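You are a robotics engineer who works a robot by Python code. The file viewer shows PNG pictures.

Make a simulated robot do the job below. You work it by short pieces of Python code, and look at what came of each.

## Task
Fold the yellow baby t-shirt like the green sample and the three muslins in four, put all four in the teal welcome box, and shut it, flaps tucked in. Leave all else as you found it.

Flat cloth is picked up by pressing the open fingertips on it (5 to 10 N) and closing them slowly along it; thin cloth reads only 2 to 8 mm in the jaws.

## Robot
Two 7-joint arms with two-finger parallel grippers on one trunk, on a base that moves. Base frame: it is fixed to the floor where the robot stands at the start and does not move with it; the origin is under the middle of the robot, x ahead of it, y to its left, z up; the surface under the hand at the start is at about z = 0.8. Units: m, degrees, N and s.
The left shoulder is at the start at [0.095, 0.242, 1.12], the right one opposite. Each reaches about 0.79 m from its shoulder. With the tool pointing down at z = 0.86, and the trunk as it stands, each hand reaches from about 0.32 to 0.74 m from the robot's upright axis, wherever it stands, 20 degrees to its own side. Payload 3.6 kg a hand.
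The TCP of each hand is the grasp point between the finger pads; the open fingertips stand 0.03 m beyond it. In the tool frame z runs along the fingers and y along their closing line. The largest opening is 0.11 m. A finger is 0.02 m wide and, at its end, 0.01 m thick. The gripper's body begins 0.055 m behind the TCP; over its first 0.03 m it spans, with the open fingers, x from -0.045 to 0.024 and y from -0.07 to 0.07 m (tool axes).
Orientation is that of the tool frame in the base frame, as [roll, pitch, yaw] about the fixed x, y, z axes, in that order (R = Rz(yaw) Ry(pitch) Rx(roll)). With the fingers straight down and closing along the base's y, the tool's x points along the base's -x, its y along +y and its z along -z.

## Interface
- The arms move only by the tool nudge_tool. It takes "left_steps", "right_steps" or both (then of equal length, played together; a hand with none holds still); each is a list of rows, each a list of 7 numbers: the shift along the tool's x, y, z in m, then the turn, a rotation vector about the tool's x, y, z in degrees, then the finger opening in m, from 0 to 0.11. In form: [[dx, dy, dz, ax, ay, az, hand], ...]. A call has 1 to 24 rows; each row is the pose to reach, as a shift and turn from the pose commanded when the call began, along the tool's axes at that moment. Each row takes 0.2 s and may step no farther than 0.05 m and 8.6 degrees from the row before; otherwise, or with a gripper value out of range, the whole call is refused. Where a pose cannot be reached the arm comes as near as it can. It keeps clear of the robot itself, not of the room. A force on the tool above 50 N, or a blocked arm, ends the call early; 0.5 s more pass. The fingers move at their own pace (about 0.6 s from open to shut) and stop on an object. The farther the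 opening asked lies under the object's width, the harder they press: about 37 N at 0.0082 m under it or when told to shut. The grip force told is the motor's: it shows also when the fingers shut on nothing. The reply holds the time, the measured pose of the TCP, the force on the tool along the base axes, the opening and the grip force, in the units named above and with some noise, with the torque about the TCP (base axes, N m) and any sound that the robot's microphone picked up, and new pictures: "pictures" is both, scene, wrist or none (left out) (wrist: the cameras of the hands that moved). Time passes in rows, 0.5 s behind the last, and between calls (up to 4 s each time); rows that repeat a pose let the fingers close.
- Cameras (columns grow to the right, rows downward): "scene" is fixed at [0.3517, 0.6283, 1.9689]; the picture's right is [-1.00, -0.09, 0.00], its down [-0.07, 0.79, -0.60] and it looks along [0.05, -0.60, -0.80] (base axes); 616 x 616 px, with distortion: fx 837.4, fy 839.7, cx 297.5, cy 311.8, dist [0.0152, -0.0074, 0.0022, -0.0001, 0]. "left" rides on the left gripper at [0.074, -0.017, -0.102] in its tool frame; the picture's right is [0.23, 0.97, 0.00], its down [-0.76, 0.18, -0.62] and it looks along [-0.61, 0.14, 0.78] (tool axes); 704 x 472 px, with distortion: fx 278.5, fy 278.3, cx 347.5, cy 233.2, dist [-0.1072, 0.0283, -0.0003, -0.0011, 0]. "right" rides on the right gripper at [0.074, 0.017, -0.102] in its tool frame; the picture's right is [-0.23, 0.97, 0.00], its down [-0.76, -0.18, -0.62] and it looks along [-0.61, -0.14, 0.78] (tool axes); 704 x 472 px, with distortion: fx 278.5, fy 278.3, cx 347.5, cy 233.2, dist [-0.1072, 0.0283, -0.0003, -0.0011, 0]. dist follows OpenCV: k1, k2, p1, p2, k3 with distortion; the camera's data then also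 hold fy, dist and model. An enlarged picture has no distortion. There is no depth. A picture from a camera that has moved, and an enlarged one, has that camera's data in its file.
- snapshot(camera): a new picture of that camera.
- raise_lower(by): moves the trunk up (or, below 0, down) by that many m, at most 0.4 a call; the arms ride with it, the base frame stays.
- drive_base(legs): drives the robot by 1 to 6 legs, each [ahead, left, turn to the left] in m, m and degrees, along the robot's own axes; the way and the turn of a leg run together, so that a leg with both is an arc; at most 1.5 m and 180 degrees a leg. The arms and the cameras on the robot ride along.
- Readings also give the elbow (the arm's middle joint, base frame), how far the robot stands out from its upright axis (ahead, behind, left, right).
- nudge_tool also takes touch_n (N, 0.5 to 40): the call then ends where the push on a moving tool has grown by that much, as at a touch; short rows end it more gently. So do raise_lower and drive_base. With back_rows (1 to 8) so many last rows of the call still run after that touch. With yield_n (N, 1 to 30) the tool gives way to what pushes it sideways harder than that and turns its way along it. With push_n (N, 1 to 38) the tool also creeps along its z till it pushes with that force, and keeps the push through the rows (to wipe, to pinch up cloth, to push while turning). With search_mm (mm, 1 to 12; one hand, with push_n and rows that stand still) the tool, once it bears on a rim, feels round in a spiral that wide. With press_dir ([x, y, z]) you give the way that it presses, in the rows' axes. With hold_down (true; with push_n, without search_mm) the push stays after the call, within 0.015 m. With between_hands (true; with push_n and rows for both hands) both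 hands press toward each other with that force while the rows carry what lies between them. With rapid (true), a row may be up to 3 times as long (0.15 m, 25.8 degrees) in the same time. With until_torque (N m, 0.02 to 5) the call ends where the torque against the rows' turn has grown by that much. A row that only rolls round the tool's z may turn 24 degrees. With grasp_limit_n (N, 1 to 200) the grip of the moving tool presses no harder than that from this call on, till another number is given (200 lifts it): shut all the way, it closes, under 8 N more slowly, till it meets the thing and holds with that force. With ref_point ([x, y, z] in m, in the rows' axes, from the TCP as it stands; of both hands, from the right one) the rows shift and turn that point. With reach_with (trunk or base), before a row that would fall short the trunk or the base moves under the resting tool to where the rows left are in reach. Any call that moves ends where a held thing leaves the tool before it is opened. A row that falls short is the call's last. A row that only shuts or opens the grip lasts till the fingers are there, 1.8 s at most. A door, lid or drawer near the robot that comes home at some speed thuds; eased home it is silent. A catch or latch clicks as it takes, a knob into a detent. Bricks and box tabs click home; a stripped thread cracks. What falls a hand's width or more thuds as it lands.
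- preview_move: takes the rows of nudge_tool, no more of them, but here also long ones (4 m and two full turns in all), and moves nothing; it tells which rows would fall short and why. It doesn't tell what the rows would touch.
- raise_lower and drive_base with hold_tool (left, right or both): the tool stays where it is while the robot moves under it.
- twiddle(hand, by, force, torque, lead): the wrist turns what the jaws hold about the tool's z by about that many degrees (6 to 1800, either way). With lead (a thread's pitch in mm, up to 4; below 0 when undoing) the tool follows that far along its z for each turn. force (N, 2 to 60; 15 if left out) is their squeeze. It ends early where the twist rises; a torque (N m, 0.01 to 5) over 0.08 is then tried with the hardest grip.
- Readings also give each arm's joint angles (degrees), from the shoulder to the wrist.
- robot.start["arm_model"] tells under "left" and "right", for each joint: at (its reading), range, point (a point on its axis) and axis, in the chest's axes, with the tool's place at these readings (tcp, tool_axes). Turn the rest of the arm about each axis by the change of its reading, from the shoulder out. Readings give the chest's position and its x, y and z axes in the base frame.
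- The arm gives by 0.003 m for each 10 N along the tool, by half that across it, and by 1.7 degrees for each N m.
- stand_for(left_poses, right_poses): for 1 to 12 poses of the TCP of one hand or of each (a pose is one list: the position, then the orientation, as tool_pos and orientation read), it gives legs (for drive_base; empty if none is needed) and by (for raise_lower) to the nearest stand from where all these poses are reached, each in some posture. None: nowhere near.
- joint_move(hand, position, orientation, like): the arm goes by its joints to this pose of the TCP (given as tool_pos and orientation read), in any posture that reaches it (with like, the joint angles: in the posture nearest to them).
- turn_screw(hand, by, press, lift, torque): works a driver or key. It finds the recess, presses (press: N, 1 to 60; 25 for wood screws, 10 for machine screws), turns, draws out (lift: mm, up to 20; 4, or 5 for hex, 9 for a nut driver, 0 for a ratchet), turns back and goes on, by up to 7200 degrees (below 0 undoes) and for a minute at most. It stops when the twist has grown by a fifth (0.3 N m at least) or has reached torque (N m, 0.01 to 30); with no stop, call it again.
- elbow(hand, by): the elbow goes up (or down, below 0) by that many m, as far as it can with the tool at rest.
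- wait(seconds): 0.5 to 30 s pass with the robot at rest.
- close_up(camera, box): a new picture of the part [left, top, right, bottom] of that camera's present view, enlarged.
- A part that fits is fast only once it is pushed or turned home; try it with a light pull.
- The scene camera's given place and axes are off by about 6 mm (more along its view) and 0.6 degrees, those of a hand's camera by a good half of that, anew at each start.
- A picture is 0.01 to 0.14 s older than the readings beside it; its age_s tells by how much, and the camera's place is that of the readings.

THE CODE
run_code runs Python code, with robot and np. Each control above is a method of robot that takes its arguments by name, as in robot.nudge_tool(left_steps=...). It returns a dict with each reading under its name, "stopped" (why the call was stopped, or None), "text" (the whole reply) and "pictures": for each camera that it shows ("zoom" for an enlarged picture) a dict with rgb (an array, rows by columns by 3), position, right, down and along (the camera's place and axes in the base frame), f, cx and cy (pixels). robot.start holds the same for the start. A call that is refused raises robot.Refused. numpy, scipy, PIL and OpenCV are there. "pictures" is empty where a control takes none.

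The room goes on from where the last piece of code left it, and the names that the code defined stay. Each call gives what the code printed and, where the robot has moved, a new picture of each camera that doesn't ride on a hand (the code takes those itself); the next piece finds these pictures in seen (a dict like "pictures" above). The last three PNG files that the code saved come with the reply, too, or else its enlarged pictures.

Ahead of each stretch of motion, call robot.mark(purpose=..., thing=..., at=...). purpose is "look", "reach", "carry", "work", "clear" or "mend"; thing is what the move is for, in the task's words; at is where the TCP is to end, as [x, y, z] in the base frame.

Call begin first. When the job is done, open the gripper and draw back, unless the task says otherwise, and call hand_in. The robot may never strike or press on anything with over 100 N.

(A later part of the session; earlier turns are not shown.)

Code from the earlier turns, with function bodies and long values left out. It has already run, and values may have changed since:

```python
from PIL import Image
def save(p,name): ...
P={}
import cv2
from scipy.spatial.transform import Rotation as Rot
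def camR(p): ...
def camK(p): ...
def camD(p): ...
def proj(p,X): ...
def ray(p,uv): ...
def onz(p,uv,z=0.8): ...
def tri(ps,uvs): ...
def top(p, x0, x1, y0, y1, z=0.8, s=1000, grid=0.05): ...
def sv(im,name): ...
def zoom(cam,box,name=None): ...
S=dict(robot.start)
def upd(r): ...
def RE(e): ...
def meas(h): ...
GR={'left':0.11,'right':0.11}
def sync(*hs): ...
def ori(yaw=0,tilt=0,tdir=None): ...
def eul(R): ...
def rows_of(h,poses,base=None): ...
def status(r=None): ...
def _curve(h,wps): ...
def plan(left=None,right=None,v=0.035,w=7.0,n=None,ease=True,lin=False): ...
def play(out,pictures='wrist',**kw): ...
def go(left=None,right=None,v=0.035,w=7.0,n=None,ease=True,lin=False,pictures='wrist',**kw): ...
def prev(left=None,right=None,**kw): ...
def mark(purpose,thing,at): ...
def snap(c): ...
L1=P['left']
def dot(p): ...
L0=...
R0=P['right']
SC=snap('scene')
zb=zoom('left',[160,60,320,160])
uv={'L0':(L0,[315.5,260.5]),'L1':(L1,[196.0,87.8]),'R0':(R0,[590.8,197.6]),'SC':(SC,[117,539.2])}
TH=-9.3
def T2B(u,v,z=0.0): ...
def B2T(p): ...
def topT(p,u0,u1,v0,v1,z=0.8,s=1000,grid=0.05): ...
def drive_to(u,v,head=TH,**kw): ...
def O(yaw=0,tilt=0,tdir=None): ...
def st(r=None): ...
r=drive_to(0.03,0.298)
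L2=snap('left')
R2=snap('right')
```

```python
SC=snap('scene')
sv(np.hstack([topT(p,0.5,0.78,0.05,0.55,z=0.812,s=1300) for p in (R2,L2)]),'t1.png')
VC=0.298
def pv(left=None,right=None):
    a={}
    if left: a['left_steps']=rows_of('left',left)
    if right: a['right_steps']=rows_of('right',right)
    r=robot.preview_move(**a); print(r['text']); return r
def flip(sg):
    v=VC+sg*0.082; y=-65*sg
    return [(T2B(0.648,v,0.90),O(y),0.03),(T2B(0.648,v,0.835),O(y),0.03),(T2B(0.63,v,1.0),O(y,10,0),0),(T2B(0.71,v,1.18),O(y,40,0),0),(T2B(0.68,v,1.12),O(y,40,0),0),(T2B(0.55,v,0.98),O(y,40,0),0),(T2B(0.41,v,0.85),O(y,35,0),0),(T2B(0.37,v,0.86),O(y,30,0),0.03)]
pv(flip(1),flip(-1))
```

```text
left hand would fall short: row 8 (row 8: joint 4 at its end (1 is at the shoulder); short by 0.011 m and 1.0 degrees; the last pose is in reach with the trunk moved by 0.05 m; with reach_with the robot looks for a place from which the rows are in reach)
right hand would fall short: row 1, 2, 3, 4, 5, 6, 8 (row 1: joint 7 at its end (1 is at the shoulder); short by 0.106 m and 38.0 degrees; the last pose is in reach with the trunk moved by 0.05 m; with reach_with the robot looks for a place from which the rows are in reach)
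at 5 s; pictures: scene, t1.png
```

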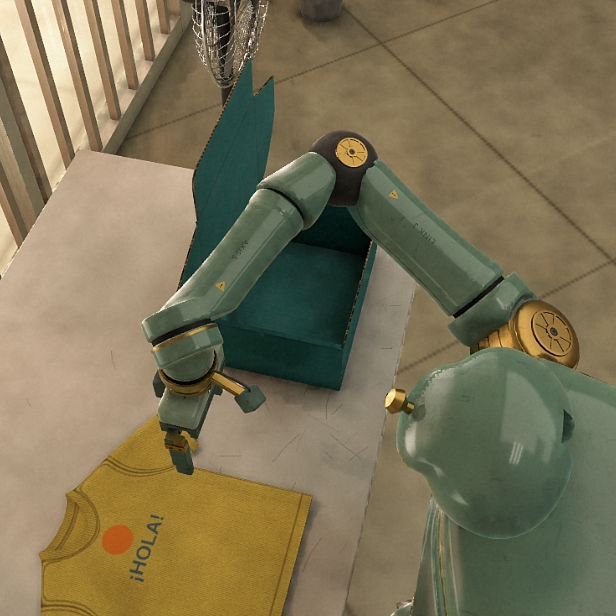

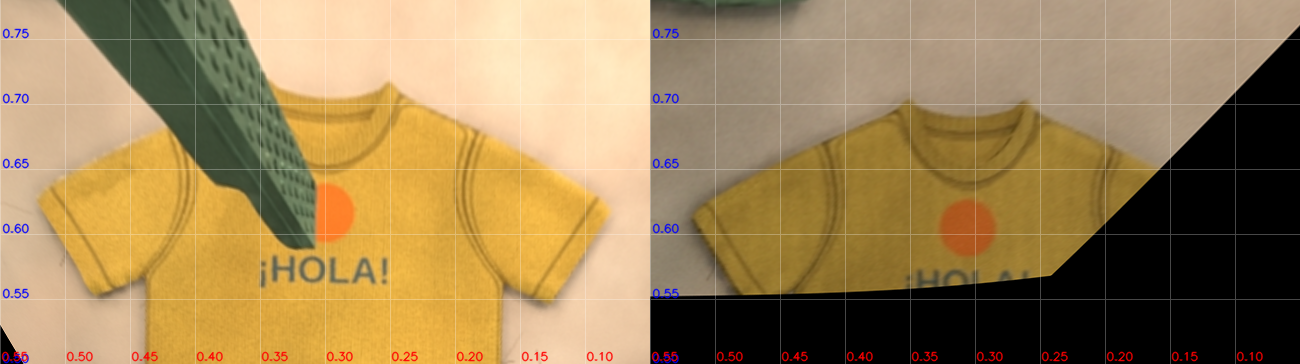

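```python
AM=robot.start['arm_model']
def _rod(a,t):
    K=np.array([[0,-a[2],a[1]],[a[2],0,-a[0]],[-a[1],a[0],0]]); return np.eye(3)+np.sin(t)*K+(1-np.cos(t))*K@K
MD={}
for h in AM:
    m=AM[h]; ax=np.array(m['axis']); ax/=np.linalg.norm(ax,axis=1,keepdims=True)
    MD[h]=dict(at=np.array(m['at']),pt=np.array(m['point']),ax=ax,tcp=np.array(m['tcp']),R=Rot.from_matrix(np.array(m['tool_axes']).T).as_matrix(),rng=np.array(m['range']))
def chest(): return np.array(S['chest position']),Rot.from_matrix(np.array(S['chest axes']).T).as_matrix()
def fk(h,q,ch=None):
    m=MD[h]; c,R=ch or chest(); t=c.copy(); R=R.copy(); pts=[]; axs=[]
    for i in range(7):
        pts.append(R@m['pt'][i]+t); axs.append(R@m['ax'][i])
        Ri=_rod(m['ax'][i],np.radians(q[i]-m['at'][i])); t=t+R@(m['pt'][i]-Ri@m['pt'][i]); R=R@Ri
    return R@m['tcp']+t,R@m['R'],np.array(pts),np.array(axs)
def ik(h,p,R,q0,ch=None,it=80,center=0.0):
    q=np.array(q0,float); rng=MD[h]['rng']; Rm=R.as_matrix(); mid=rng.mean(1); half=(rng[:,1]-rng[:,0])/2
    for k in range(it):
        tp,tR,pts,axs=fk(h,q,ch)
        e=np.r_[p-tp,0.25*Rot.from_matrix(Rm@tR.T).as_rotvec()]
        if np.linalg.norm(e)<2e-4 and (not center or k>15): break
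        J=np.vstack([np.cross(axs,tp-pts).T,0.25*axs.T])
        Ji=J.T@np.linalg.inv(J@J.T+1e-4*np.eye(6)); dq=Ji@e
        if center and k<it-15: dq+=(np.eye(7)-Ji@J)@(-center*((q-mid)/half)**5)
        dq*=min(1,0.3/max(1e-9,np.abs(dq).max()))
        q=np.clip(q+np.degrees(dq),rng[:,0]+1,rng[:,1]-1)
    return q,np.linalg.norm(e)
for h in MD:
    tp,tR,pts,axs=fk(h,S[h+'_joint angles']); print(h,tp-meas(h)[0],np.degrees((Rot.from_matrix(tR).inv()*meas(h)[1]).magnitude()))
    print(np.round(np.linalg.norm(np.diff(np.vstack([pts,tp]),axis=0),axis=1),3))
def postures(h,p,R,n=60,ch=None):
    rng=MD[h]['rng']; rs=np.random.RandomState(0); out=[]
    for i in range(n):
        q,e=ik(h,p,R,rs.uniform(rng[:,0],rng[:,1]),ch,it=120,center=0.15)
        if e<1e-3 and not any(np.abs(q-o).max()<45 for o in out): out.append(q)
    return out
for h,sg in(('left',1),('right',-1)):
    for q in postures(h,*flip(sg)[0][:2]):
        print(h,np.round(q),'elbow',np.round(B2T(fk(h,q)[2][3]),2))
```

```text
left [-0.00084597  0.00024523  0.00023758] 0.06298885920939501
[0.068 0.094 0.22  0.097 0.196 0.055 0.135]
right [-5.53389381e-04 -7.47685487e-06  3.40478401e-04] 0.08264741124092864
[0.068 0.094 0.22  0.097 0.196 0.055 0.135]
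left [ 112.   10. -116.   62.  -95.   88.  136.] elbow [0.44 0.57 1.16]
left [  78.    5.  -47.   62.  102. -142.   31.] elbow [0.42 0.54 1.01]
left [  91.   12.  -74.   62. -146.  119.  123.] elbow [0.44 0.58 1.07]
left [ 73.  -1. -33.  62. 146. 154.  83.] elbow [0.41 0.52 0.99]
right [ 112.    9. -116.   61.  -94.   88.  136.] elbow [0.44 0.03 1.16]
right [  78.    3.  -45.   61.  101. -143.   30.] elbow [0.42 0.06 1.01]
right [  91.   11.  -75.   61. -146.  118.  122.] elbow [0.43 0.02 1.07]
right [ 73.  -2. -33.  61. 146. 153.  83.] elbow [0.41 0.08 0.99]
at 5 s; pictures: none, as the robot has not moved
```

```python
def margin(h,q):
    r=MD[h]['rng']; return np.minimum(q-r[:,0],r[:,1]-q)
qA=np.array([90,15,-70,80,120,-120,60.]); qB=np.array([112,9,-116,61,-94,88,100.])
for name,q0,yaws in(('A',qA,[-30,0,45,90]),('B',qB,[65,90,135,180])):
    print(name)
    for (u,v,z,t) in[(0.40,0.2,0.84,0),(0.40,0.2,0.84,30),(0.42,0.45,0.84,0),(0.55,0.2,0.84,0),(0.70,0.2,0.84,0),(0.72,0.43,0.84,15),(0.55,0.2,1.2,0),(0.55,0.2,1.2,40),(0.70,0.2,1.18,40),(0.47,-0.15,0.84,0)]:
        s=''
        for y in yaws:
            q,e=ik('right',T2B(u,v,z),O(y,t,0),q0,it=120,center=0.15); m=margin('right',q)
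            s+=f' | y{y}: e{e*1000:3.0f} m{m.min():3.0f}(j{m.argmin()+1}) q7 {q[6]:4.0f}'
        print((u,v,z,t),s)
```

```text
A
(0.4, 0.2, 0.84, 0)  | y-30: e  0 m 16(j7) q7  156 | y0: e  0 m 17(j4) q7  128 | y45: e  0 m 17(j4) q7   84 | y90: e  0 m 17(j4) q7   41
(0.4, 0.2, 0.84, 30)  | y-30: e  3 m  1(j7) q7  171 | y0: e  0 m  3(j4) q7  153 | y45: e  0 m  3(j4) q7  109 | y90: e  0 m  3(j4) q7   64
(0.42, 0.45, 0.84, 0)  | y-30: e  0 m  8(j2) q7  155 | y0: e  0 m  8(j2) q7  127 | y45: e  0 m  8(j2) q7   84 | y90: e  0 m  8(j2) q7   40
(0.55, 0.2, 0.84, 0)  | y-30: e  0 m 42(j7) q7  130 | y0: e  0 m 48(j2) q7  101 | y45: e  0 m 48(j2) q7   57 | y90: e  0 m 47(j2) q7   14
(0.7, 0.2, 0.84, 0)  | y-30: e  0 m 20(j2) q7   89 | y0: e  0 m 20(j2) q7   59 | y45: e  0 m 19(j2) q7   14 | y90: e  0 m 19(j2) q7  -31
(0.72, 0.43, 0.84, 15)  | y-30: e175 m  6(j2) q7  102 | y0: e175 m  6(j2) q7   72 | y45: e146 m  1(j2) q7   18 | y90: e175 m  6(j2) q7  -18
(0.55, 0.2, 1.2, 0)  | y-30: e 45 m  1(j5) q7  135 | y0: e 45 m  1(j5) q7  106 | y45: e 44 m  1(j5) q7   62 | y90: e 44 m  1(j5) q7   17
(0.55, 0.2, 1.2, 40)  | y-30: e  0 m 29(j7) q7  143 | y0: e  0 m 37(j4) q7  116 | y45: e  0 m 37(j4) q7   73 | y90: e  0 m 37(j4) q7   29
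(0.7, 0.2, 1.18, 40)  | y-30: e  0 m 40(j2) q7  118 | y0: e  0 m 40(j2) q7   88 | y45: e  0 m 39(j2) q7   43 | y90: e  0 m 37(j2) q7   -1
(0.47, -0.15, 0.84, 0)  | y-30: e  0 m 39(j4) q7   85 | y0: e  0 m 39(j4) q7   55 | y45: e  0 m 39(j4) q7   11 | y90: e  0 m 39(j4) q7  -33
B
(0.4, 0.2, 0.84, 0)  | y65: e  0 m  1(j7) q7  171 | y90: e  0 m 12(j7) q7  160 | y135: e  0 m 17(j4) q7  121 | y180: e  0 m 17(j4) q7   77
(0.4, 0.2, 0.84, 30)  | y65: e134 m  1(j5) q7  171 | y90: e 69 m  1(j5) q7  171 | y135: e  7 m  1(j5) q7  154 | y180: e  0 m  2(j5) q7  115
(0.42, 0.45, 0.84, 0)  | y65: e  1 m  1(j7) q7  171 | y90: e  0 m  7(j2) q7  159 | y135: e  0 m  6(j2) q7  115 | y180: e  0 m  5(j2) q7   71
(0.55, 0.2, 0.84, 0)  | y65: e  0 m 14(j7) q7  158 | y90: e  0 m 37(j3) q7  134 | y135: e  0 m 34(j3) q7   90 | y180: e  0 m 33(j3) q7   45
(0.7, 0.2, 0.84, 0)  | y65: e  0 m 20(j2) q7  114 | y90: e  0 m 20(j2) q7   89 | y135: e  0 m 20(j2) q7   44 | y180: e  0 m 20(j2) q7   -1
(0.72, 0.43, 0.84, 15)  | y65: e132 m  1(j2) q7  132 | y90: e120 m  6(j2) q7  122 | y135: e120 m  6(j2) q7   77 | y180: e130 m  1(j2) q7   17
(0.55, 0.2, 1.2, 0)  | y65: e  0 m 26(j1) q7  123 | y90: e  0 m 26(j1) q7   98 | y135: e  0 m 26(j1) q7   53 | y180: e  0 m 26(j1) q7    8
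(0.55, 0.2, 1.2, 40)  | y65: e  0 m 13(j7) q7  159 | y90: e  0 m 25(j1) q7  136 | y135: e  0 m 22(j1) q7   93 | y180: e  0 m 21(j1) q7   48
(0.7, 0.2, 1.18, 40)  | y65: e  0 m 26(j7) q7  146 | y90: e  0 m 35(j1) q7  121 | y135: e  0 m 34(j1) q7   77 | y180: e  0 m 33(j1) q7   32
(0.47, -0.15, 0.84, 0)  | y65: e  0 m 35(j3) q7  116 | y90: e  0 m 34(j3) q7   91 | y135: e  0 m 33(j3) q7   46 | y180: e  0 m 31(j3) q7    1
at 5 s; pictures: none, as the robot has not moved
```

```python
VC=0.300
pR=T2B(0.645,VC-0.084,0.95); RR=O(65)
qt,e=ik('right',pR,RR,[100,20,-85,75,135,-125,40],it=120,center=0.1); print(np.round(qt),e)
q0=np.array(S['right_joint angles'])
for s in np.linspace(0,1,11):
    q=q0+(qt-q0)*s; tp,tR,pts,_=fk('right',q)
    print(np.round(B2T(tp),3),'z',np.round(B2T(tR[:,2]),2),'cam',np.round(B2T(tp+tR@[0.074,0.017,-0.102]),2),'elb',np.round(B2T(pts[3]),2))
```

```text
[  99.   12.  -80.   62.  124. -120.   25.] 2.4475272587808054e-05
[0.507 0.191 1.019] z [ 0.  0. -1.] cam [0.43 0.21 1.12] elb [ 0.39 -0.07  1.24]
[0.502 0.274 1.036] z [-0.1   0.4  -0.91] cam [0.45 0.26 1.15] elb [ 0.39 -0.06  1.23]
[0.514 0.345 1.083] z [-0.12  0.75 -0.66] cam [0.48 0.3  1.2 ] elb [ 0.4  -0.05  1.22]
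[0.554 0.389 1.144] z [ 0.02  0.95 -0.32] cam [0.53 0.32 1.25] elb [ 0.41 -0.04  1.21]
[0.619 0.395 1.192] z [ 0.29  0.96 -0.05] cam [0.61 0.3  1.27] elb [ 0.42 -0.04  1.19]
[0.693 0.368 1.204] z [0.6  0.8  0.04] cam [0.67 0.25 1.26] elb [ 0.42 -0.03  1.18]
[0.751 0.323 1.172] z [ 0.83  0.55 -0.09] cam [0.71 0.21 1.2 ] elb [ 0.43 -0.02  1.17]
[0.772 0.278 1.107] z [ 0.87  0.31 -0.39] cam [0.71 0.17 1.14] elb [ 0.43 -0.01  1.15]
[0.752 0.245 1.035] z [ 0.69  0.14 -0.71] cam [0.67 0.16 1.09] elb [0.43 0.   1.14]
[0.702 0.226 0.979] z [ 0.36  0.04 -0.93] cam [0.63 0.16 1.06] elb [0.44 0.01 1.12]
[0.645 0.216 0.95 ] z [ 0.  0. -1.] cam [0.6  0.16 1.05] elb [0.44 0.02 1.11]
at 5 s; pictures: none, as the robot has not moved
```

```python
mark('reach','yellow t-shirt',T2B(0.648,VC-0.084,0.84))
try:
    r=upd(robot.joint_move(hand='right',position=pR.tolist(),orientation=eul(RR),like=[float(x) for x in qt])); sync('right'); st(r)
except robot.Refused as e: print('refused',e)
```

```text
left uvz [0.5955 0.7755 1.2198] [-179.9, 8.2, 160.4] F [-0.3, 0.2, -0.3] open 0.11 gf 0.0 q [138.4, 46.0, -97.4, 44.2, 156.9, -149.0, 49.6]
right uvz [0.6454 0.2162 0.9495] [179.9, 0.0, -124.3] F [0.2, -0.2, -0.2] open 0.11 gf 0.0 q [99.1, 12.0, -79.8, 62.4, 123.7, -119.8, 25.2]
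t 10.6 base uv [0.0292 0.2977] -9.7 chest [0.108 0.298 1.124]
at 11 s; pictures: scene
```

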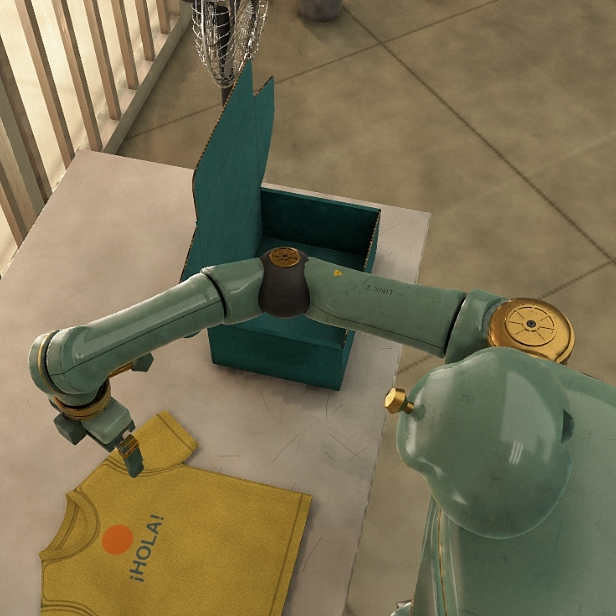

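```python
ZB1=zoom('scene',[150,50,400,300],'z1.png')
R3=snap('right')
mark('reach','yellow t-shirt',T2B(0.652,VC+0.084,0.84))
r=go(left=[(T2B(0.635,VC+0.16,0.98),O(-50),0.05),(T2B(0.650,VC+0.084,0.885),O(-65),0.032)],
     right=[(T2B(0.648,VC-0.084,0.92),O(65),0.05),(T2B(0.650,VC-0.084,0.885),O(65),0.032)],v=0.042)
st(r)
def rot(im): return cv2.rotate(np.ascontiguousarray(im),cv2.ROTATE_180)
def tips(h,pose=None,g=None):
    p,R=pose or meas(h); g=S[h+'_opening'] if g is None else g
    return [p+R.apply([[x,s*(g/2+y),0.03] for x,y in((-.01,0),(.01,0),(.01,.01),(-.01,.01))]) for s in(1,-1)]
def overlay(im,h,u1,v1,s,pose=None,g=None,col=(255,0,0)):
    for t in tips(h,pose,g):
        q=np.array([B2T(x) for x in t]); pts=np.c_[(v1-q[:,1])*s,(u1-q[:,0])*s]
        cv2.polylines(im,[np.round(pts*8).astype(np.int32)],True,col,1,cv2.LINE_AA,3)
    return im
sv(np.hstack([rot(P['left']['rgb']),rot(P['right']['rgb'])]),'w.png')
sv(np.hstack([overlay(topT(P[h],0.55,0.75,v0,v0+0.26,z=0.812,s=2500),h,0.75,v0+0.26,2500) for h,v0 in(('left',0.28),('right',0.06))]),'t1.png')
```

```text
["left joints allow a turn about the tool's z of: [200.0, -180.0]", "right joints allow a turn about the tool's z of: [160.0, -200.0]"]
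left uvz [0.6496 0.3841 0.8859] [-180.0, 0.0, 105.7] F [0.0, 0.3, 0.0] open 0.032 gf 0.1 q [95.2, 13.3, -85.7, 61.9, 117.5, -108.3, 18.5]
right uvz [0.6501 0.2149 0.8856] [-179.9, 0.2, -124.4] F [-0.1, 0.0, 0.0] open 0.032 gf 0.1 q [92.1, 11.3, -79.6, 60.3, 114.0, -112.5, 19.5]
t 14.6 base uv [0.0292 0.2977] -9.7 chest [0.108 0.298 1.124]
at 15 s; pictures: scene, z1.png, w.png, t1.png
```

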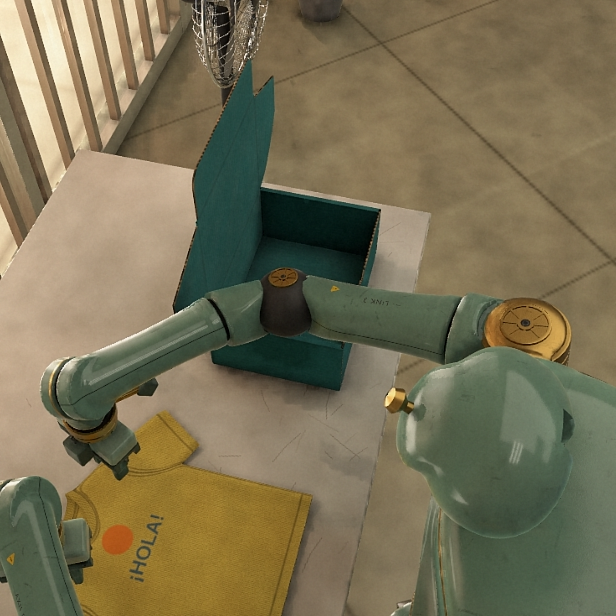

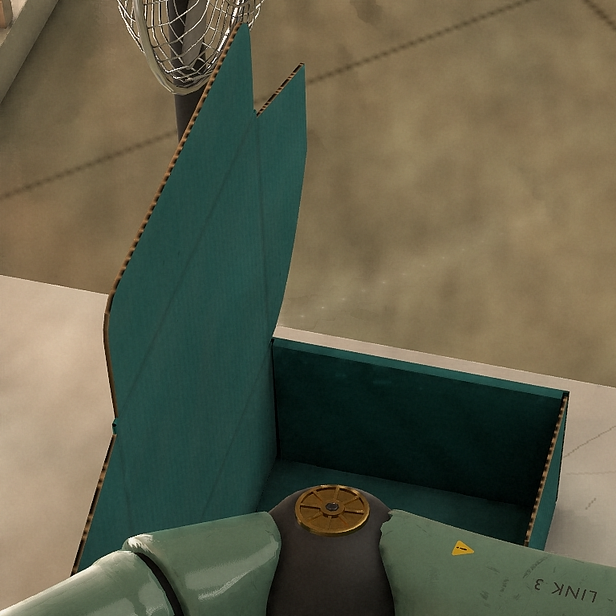

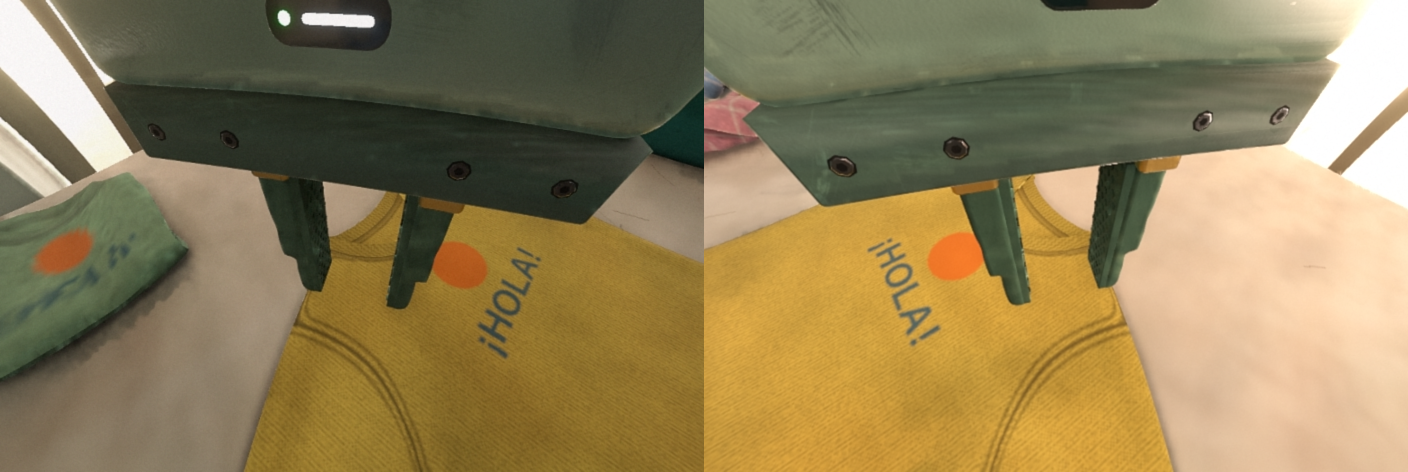

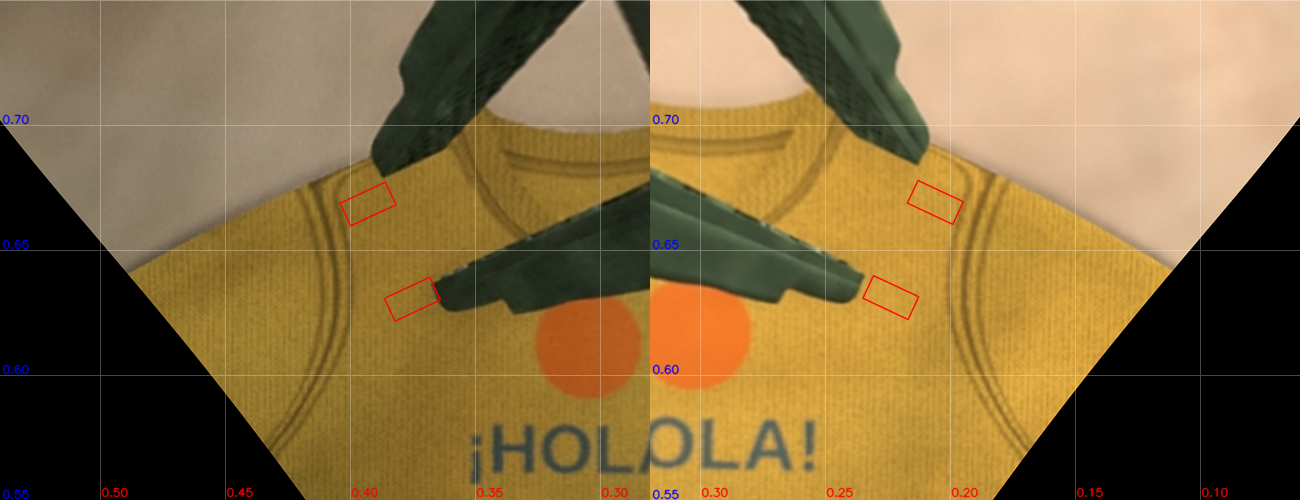

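```python
L4=P['left']; R4=P['right']
pl=(0.656,0.387); pr=(0.659,0.212)
r=go(left=[(T2B(*pl,0.858),O(-65),0.032),(T2B(*pl,0.822),None,None)],right=[(T2B(*pr,0.858),O(65),0.032),(T2B(*pr,0.822),None,None)],v=0.008,ease=False,lin=True,touch_n=3)
st(r)
sv(np.hstack([rot(P['left']['rgb']),rot(P['right']['rgb'])]),'w.png')
```

```text
STOPPED: stopped in row 9 (right hand): the force on the tool changed by as much as was asked; the commanded pose now lies on the row's line, as far along as the tool got
STOPPED: stopped in row 9 (right hand): the force on the tool changed by as much as was asked; the commanded pose now lies on the row's line, as far along as the tool got
["left joints allow a turn about the tool's z of: [180.0, -180.0]", "right joints allow a turn about the tool's z of: [180.0, -180.0]", "stopped in row 9 (right hand): the force on the tool changed by as much as was asked; the commanded pose now lies on the row's line, as far along as the tool got"]
left uvz [0.655  0.3865 0.8352] [-179.9, -0.1, 105.8] F [-0.4, -0.1, 0.1] open 0.032 gf 0.0 q [89.8, 11.4, -85.5, 56.6, 111.0, -102.8, 12.7]
right uvz [0.6584 0.2116 0.8354] [-179.9, 0.2, -124.4] F [-0.5, 0.1, 1.4] open 0.032 gf 0.1 q [87.2, 9.0, -79.2, 53.9, 106.9, -106.3, 12.3]
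t 17.6 base uv [0.0292 0.2977] -9.7 chest [0.108 0.298 1.124]
at 18 s; pictures: scene, w.png
```

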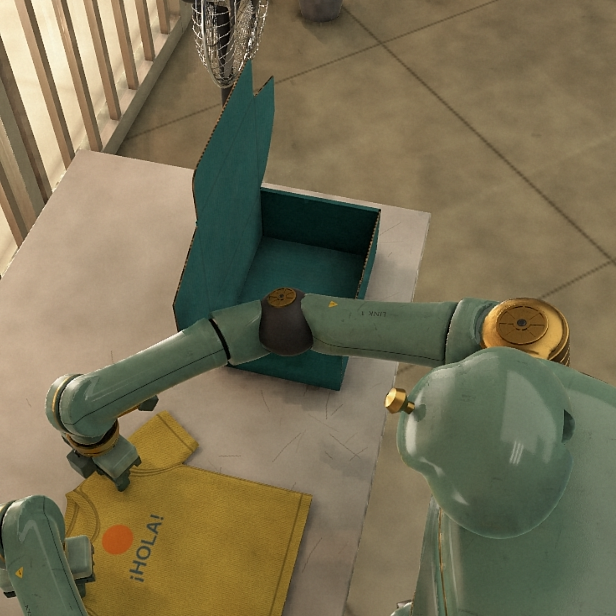

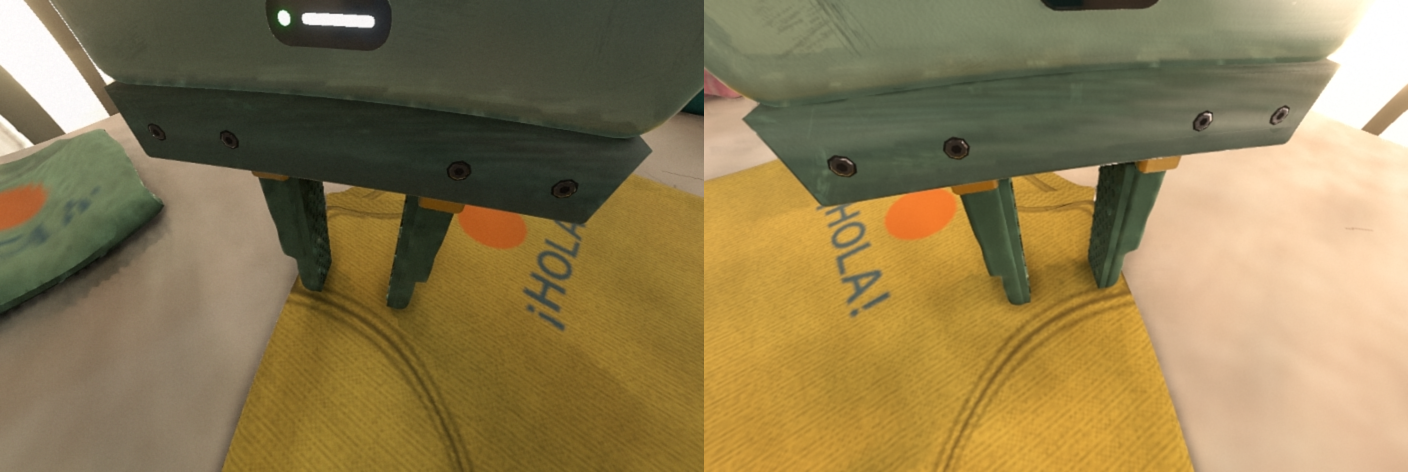

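```python
def pinch(hands,f=7,pre=3,step=0.005,**kw):
    g0=max(GR[h] for h in hands); n=int(np.ceil(g0/step))
    a={}
    for h in hands:
        gs=[GR[h]]*pre+list(np.linspace(GR[h],0,n+1)[1:])+[0.0]
        a[h+'_steps']=[[0,0,0,0,0,0,float(g)] for g in gs]
    r=upd(robot.nudge_tool(**a,push_n=f,pictures='wrist',**kw))
    for h in hands: GR[h]=0.0
    sync(*hands); return r
def wr(name='w.png',hs=('left','right')): sv(np.hstack([rot(P[h]['rgb']) for h in hs]),name)
r=pinch(['left','right']); st(r); wr()
```

```text
["left joints allow a turn about the tool's z of: [180.0, -180.0]", "right joints allow a turn about the tool's z of: [180.0, -180.0]"]
left uvz [0.655  0.3867 0.8326] [-179.8, 0.4, 105.8] F [-0.3, -2.2, 5.5] open 0.0042 gf 9.0 q [89.3, 11.4, -85.1, 56.2, 110.5, -102.1, 11.9]
right uvz [0.6582 0.2126 0.8348] [-179.7, 0.2, -124.2] F [-2.0, 1.3, 9.0] open 0.0042 gf 12.2 q [87.1, 8.6, -79.2, 53.4, 106.5, -106.1, 11.9]
t 25.0 base uv [0.0292 0.2977] -9.7 chest [0.107 0.298 1.124]
at 25 s; pictures: scene, w.png
```

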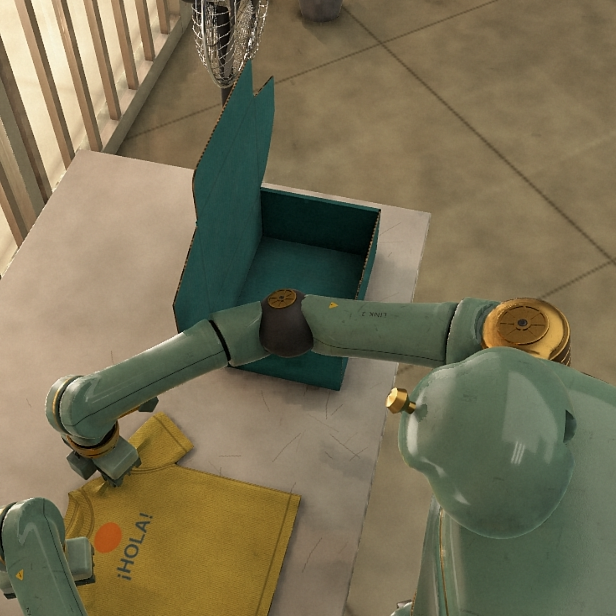

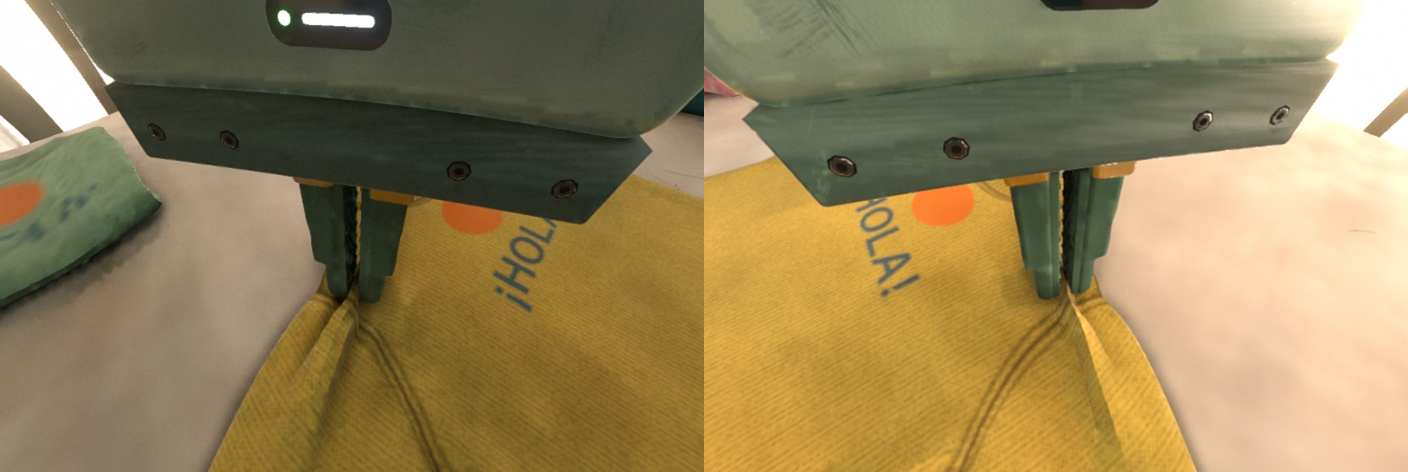

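```python
ZT=0.802
def W(u,v,h,yaw=0,tilt=0,tdir=0,g=None):
    R=O(yaw,tilt,tdir); return (T2B(u,v,ZT+h)-R.apply([0,0,0.03]),R,g)
def tip(h):
    p,R=meas(h); t=B2T(p+R.apply([0,0,0.03])); t[2]-=ZT; return np.round(t,4)
VC=0.29; HS=0.089
def both(u,h,tilt,hs=None,g=None,vc=None):
    hs=hs or HS; vc=vc or VC
    return W(u,vc+hs,h,-65,tilt,0,g),W(u,vc-hs,h,65,tilt,0,g)
wp=[both(0.652,0.06,0,0.088,vc=0.299),both(0.67,0.22,20,vc=0.295),both(0.735,0.325,38)]
L=[w[0] for w in wp]; Rr=[w[1] for w in wp]
nxt=[both(0.70,0.27,38),both(0.56,0.14,35),both(0.425,0.02,28)]
prev(L+[w[0] for w in nxt],Rr+[w[1] for w in nxt])
mark('work','yellow t-shirt',(L[-1][0]+Rr[-1][0])/2)
r=go(L,Rr,v=0.03); st(r); wr()
```

```text
23 rows: every row is in reach
["left joints allow a turn about the tool's z of: [190.0, -150.0]", "right joints allow a turn about the tool's z of: [150.0, -190.0]"]
left uvz [0.717  0.3767 1.1461] [144.5, 14.7, 100.7] F [-1.1, -2.2, -1.5] open 0.0042 gf 8.4 q [115.2, 14.4, -76.9, 68.8, 98.5, -105.9, 20.7]
right uvz [0.7191 0.2006 1.1462] [-145.0, 14.8, -119.6] F [0.0, 1.7, -0.2] open 0.0039 gf 11.7 q [111.9, 14.8, -70.8, 68.6, 96.2, -109.5, 19.1]
t 28.2 base uv [0.0292 0.2977] -9.7 chest [0.109 0.298 1.124]
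at 28 s; pictures: scene, w.png
```

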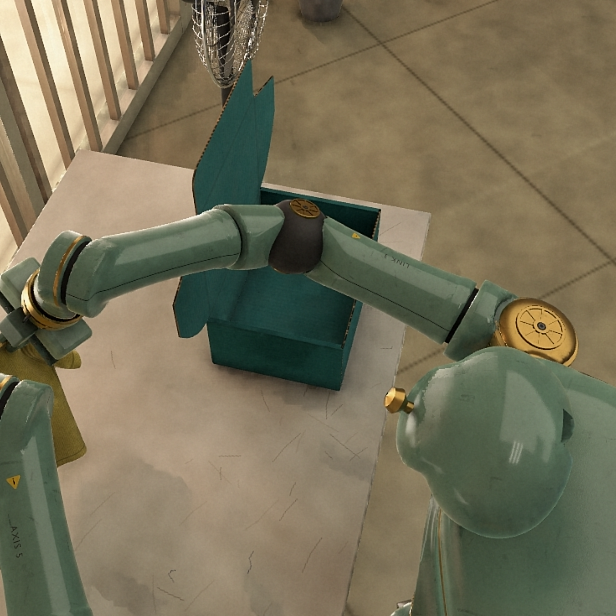

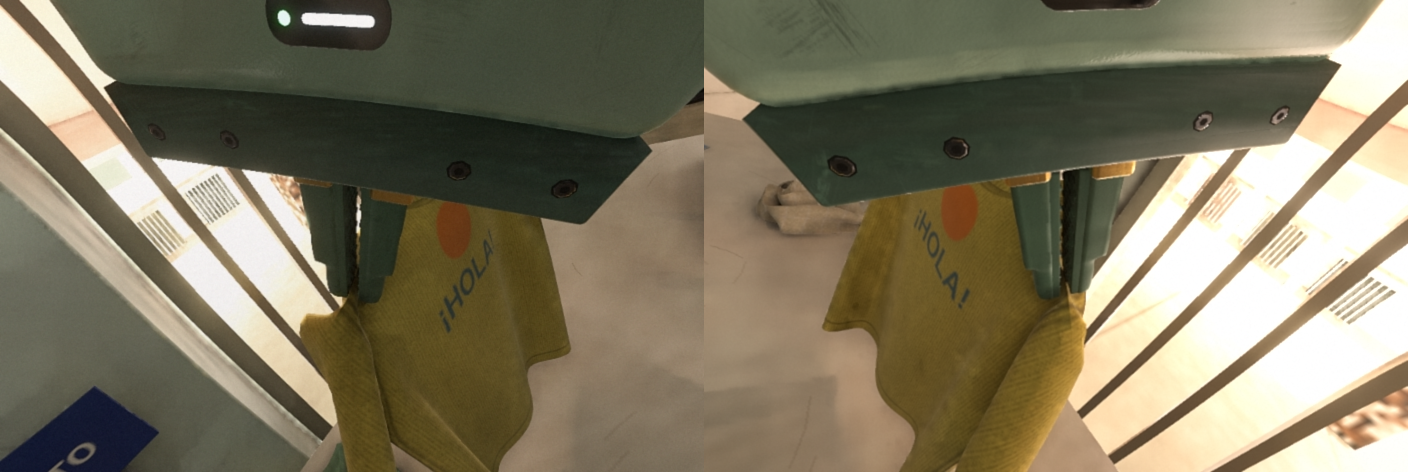

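```python
SC=seen['scene']
z=zoom('scene',[0,300,180,480],'z1.png')
for hh in (0.0,0.02,0.04): print(hh,np.round(B2T(onz(SC,[87,452],ZT+hh)),3),np.round(B2T(onz(SC,[58,465],ZT+hh)),3))
# sleeve tips: from the hand cameras (pictures shown turned by 180)
def un(px,py): return [703-px,471-py]
X,e=tri([P['left'],SC],[un(570,350),[80,365]]); print('right sleeve',np.round(B2T(X)-[0,0,ZT],3),e)
print(tip('left'),tip('right'))
```

```text
0.0 [0.714 0.164 0.802] [0.748 0.195 0.802]
0.02 [0.706 0.173 0.822] [0.739 0.204 0.822]
0.04 [0.698 0.181 0.842] [0.731 0.212 0.842]
right sleeve [0.739 0.11  0.021] [0.0741, 0.0741]
[0.7355 0.3769 0.3205] [0.7375 0.2005 0.3204]
at 31 s; pictures: z1.png
```

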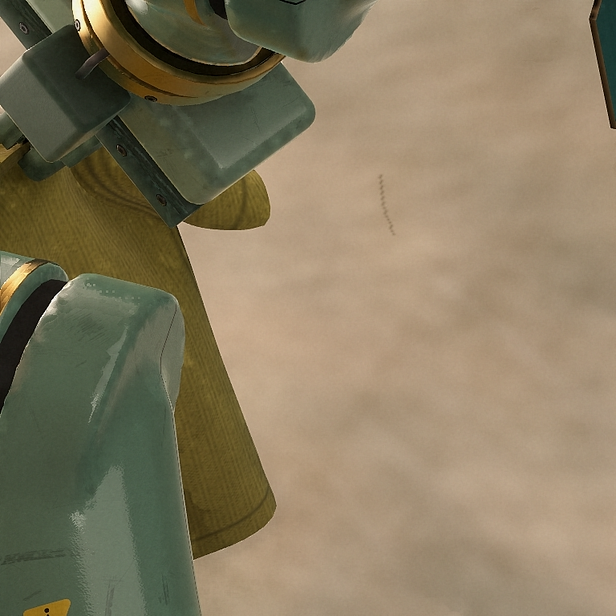

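```python
sync()
wp=[both(0.705,0.29,38),both(0.665,0.255,38),both(0.545,0.14,35),both(0.425,0.03,28)]
L=[w[0] for w in wp]; Rr=[w[1] for w in wp]
mark('work','yellow t-shirt',(L[-1][0]+Rr[-1][0])/2)
r=go(L,Rr,v=0.036); st(r); wr()
z=zoom('scene',[20,380,320,616],'z1.png')
```

```text
["left joints allow a turn about the tool's z of: [270.0, -80.0]", "right joints allow a turn about the tool's z of: [80.0, -260.0]"]
left uvz [0.4098 0.3794 0.8587] [154.1, 11.8, 102.9] F [-0.7, -2.7, -1.0] open 0.0042 gf 8.9 q [96.2, 25.3, -108.0, 139.0, 83.5, -114.7, 90.6]
right uvz [0.4105 0.2016 0.8581] [-154.1, 11.7, -121.6] F [0.4, 2.3, -0.1] open 0.0039 gf 12.0 q [89.3, 29.8, -102.2, 140.1, 83.1, -120.0, 86.7]
t 33.5 base uv [0.0293 0.2977] -9.7 chest [0.108 0.298 1.124]
at 34 s; pictures: scene, w.png, z1.png
```

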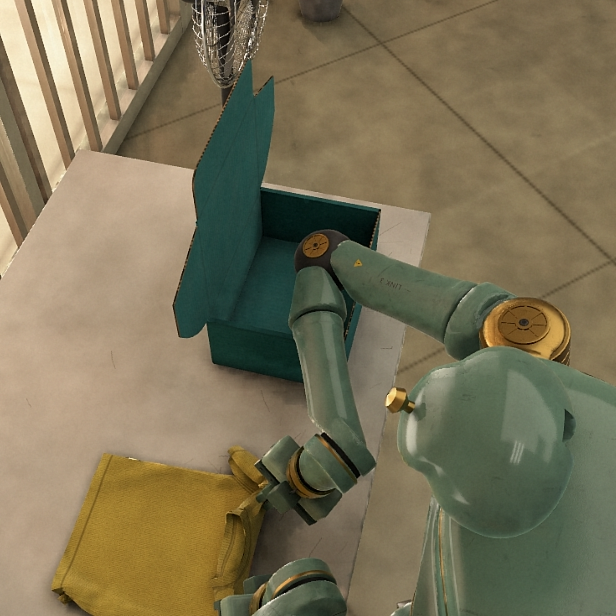

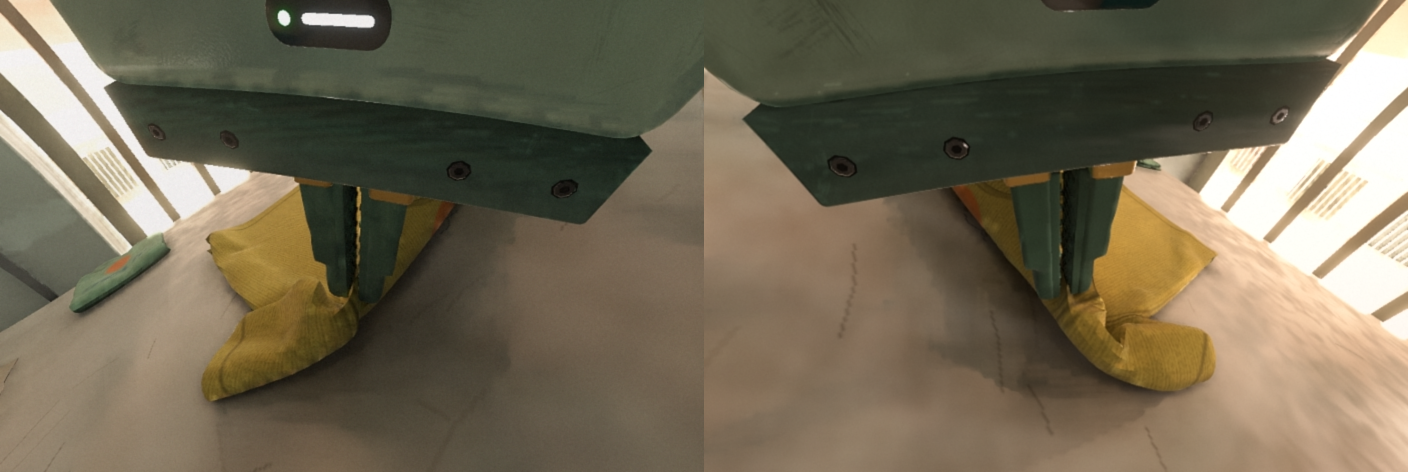

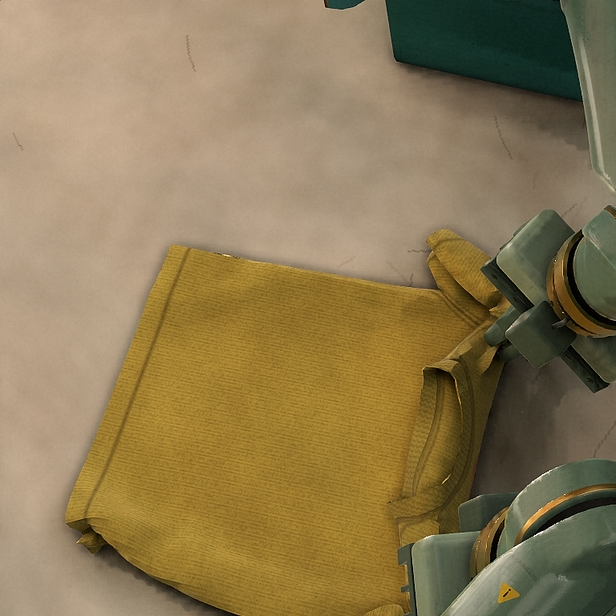

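```python
SC=seen['scene']
sv(topT(z,0.33,0.78,0.02,0.48,z=ZT+0.006,s=1600),'t1.png')
a=zoom('left',[380,50,540,300]); b=zoom('right',[170,60,400,280])
sv(np.hstack([rot(a['rgb']),rot(b['rgb'])]),'z2.png')
```

```text
at 34 s; pictures: t1.png, z2.png
```

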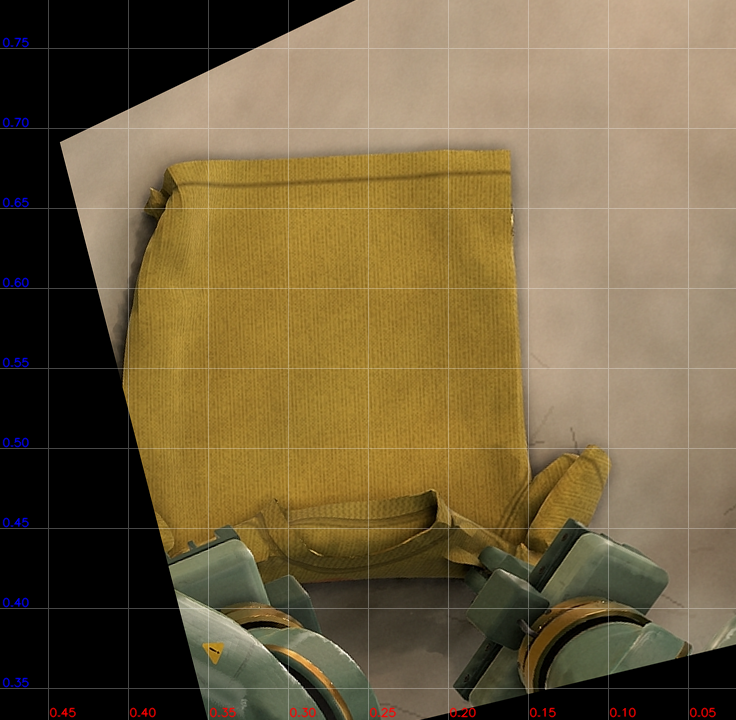

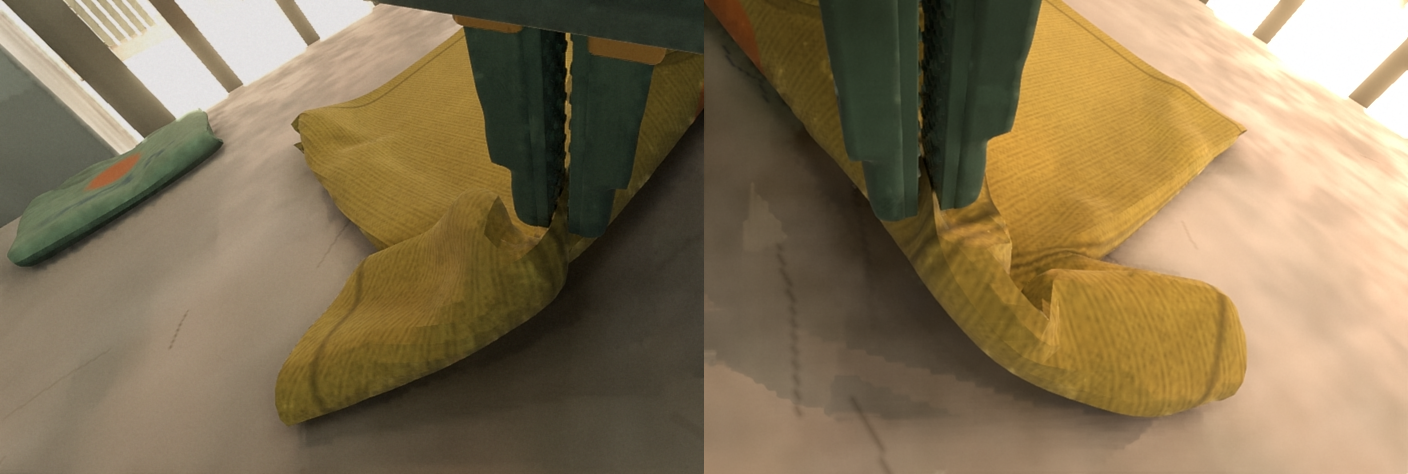

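```python
wp=[both(0.408,0.02,18,hs=0.092,g=0.0),both(0.408,0.018,16,hs=0.092,g=0.05)]
L=[w[0] for w in wp]; Rr=[w[1] for w in wp]
mark('work','yellow t-shirt',(L[-1][0]+Rr[-1][0])/2)
o1=plan(L[:1],Rr[:1],n=2,ease=False)
for h,w in(('left',L[1]),('right',Rr[1])): o1[h]+=[(w[0],w[1],0.025),(w[0],w[1],0.05)]
r=play(o1); st(r); wr()
z=zoom('scene',[20,380,320,616],'z1.png')
```

```text
["left joints allow a turn about the tool's z of: [250.0, -90.0]", "right joints allow a turn about the tool's z of: [90.0, -250.0]"]
left uvz [0.3992 0.3825 0.849 ] [165.4, 6.7, 104.7] F [-0.6, -0.4, -0.7] open 0.0499 gf 0.0 q [95.0, 28.1, -104.0, 135.3, 91.8, -106.6, 79.4]
right uvz [0.3999 0.1984 0.8485] [-165.5, 6.9, -123.5] F [0.0, 0.2, 0.0] open 0.0497 gf 0.1 q [88.6, 32.1, -98.2, 136.5, 92.1, -112.2, 77.0]
t 34.9 base uv [0.0292 0.2977] -9.7 chest [0.108 0.298 1.124]
at 35 s; pictures: scene, w.png, z1.png
```

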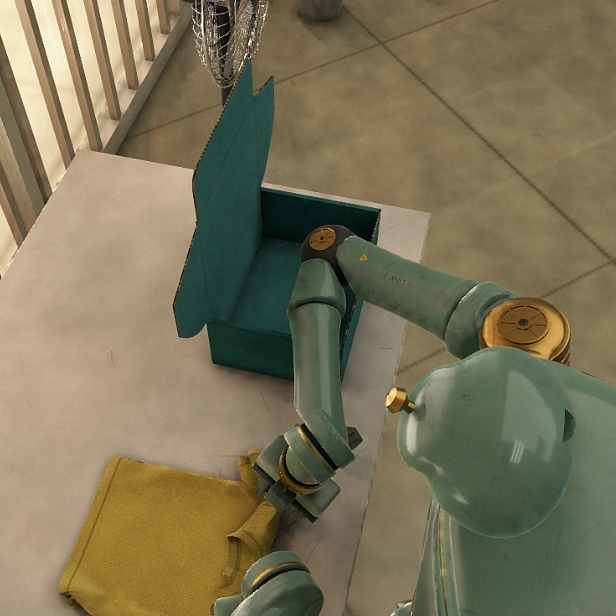

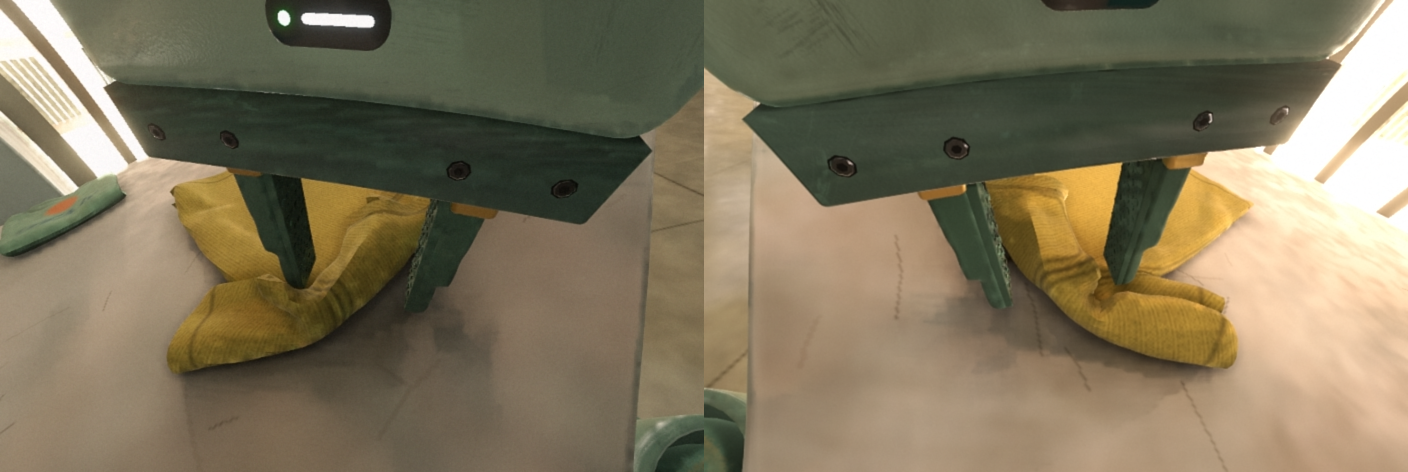

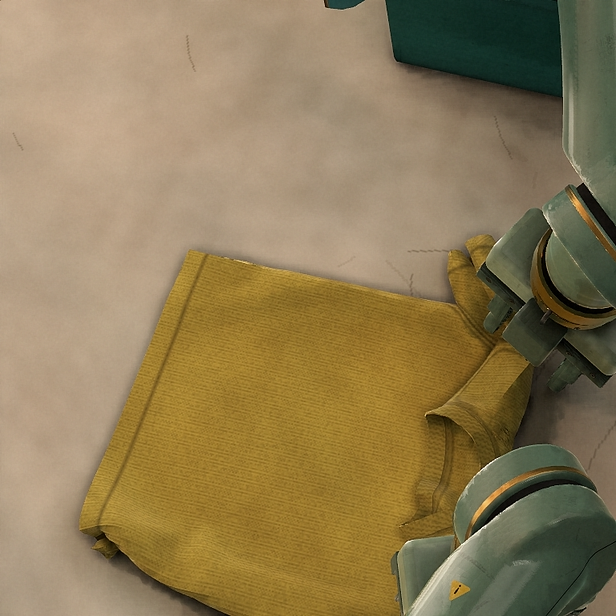

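```python
wp=[both(0.412,0.011,3,hs=0.092,g=0.05),both(0.40,0.007,0,hs=0.094,g=0.05),both(0.325,0.007,-5,hs=0.11,g=0.05),both(0.325,0.05,-5,hs=0.115,g=0.05)]
L=[w[0] for w in wp]; Rr=[w[1] for w in wp]
r=prev(L,Rr,v=0.02)
if 'every row' in r['text']:
    mark('mend','yellow t-shirt',(L[-1][0]+Rr[-1][0])/2)
    r=go(L,Rr,v=0.02); st(r); wr()
    z=zoom('scene',[20,380,320,616],'z1.png')
```

```text
10 rows: every row is in reach
["left joints allow a turn about the tool's z of: [270.0, -70.0]", "right joints allow a turn about the tool's z of: [110.0, -280.0]"]
left uvz [0.327  0.4045 0.8819] [-175.7, -2.0, 105.7] F [-0.9, 0.1, -0.4] open 0.0499 gf 0.0 q [99.5, 33.3, -99.6, 140.8, 115.5, -100.2, 73.9]
right uvz [0.3269 0.1753 0.8811] [175.6, -1.9, -124.1] F [0.1, -0.2, -0.1] open 0.0497 gf 0.0 q [93.4, 37.2, -94.0, 141.9, 117.2, -107.2, 73.6]
t 37.9 base uv [0.0292 0.2977] -9.7 chest [0.108 0.298 1.124]
at 38 s; pictures: scene, w.png, z1.png
```

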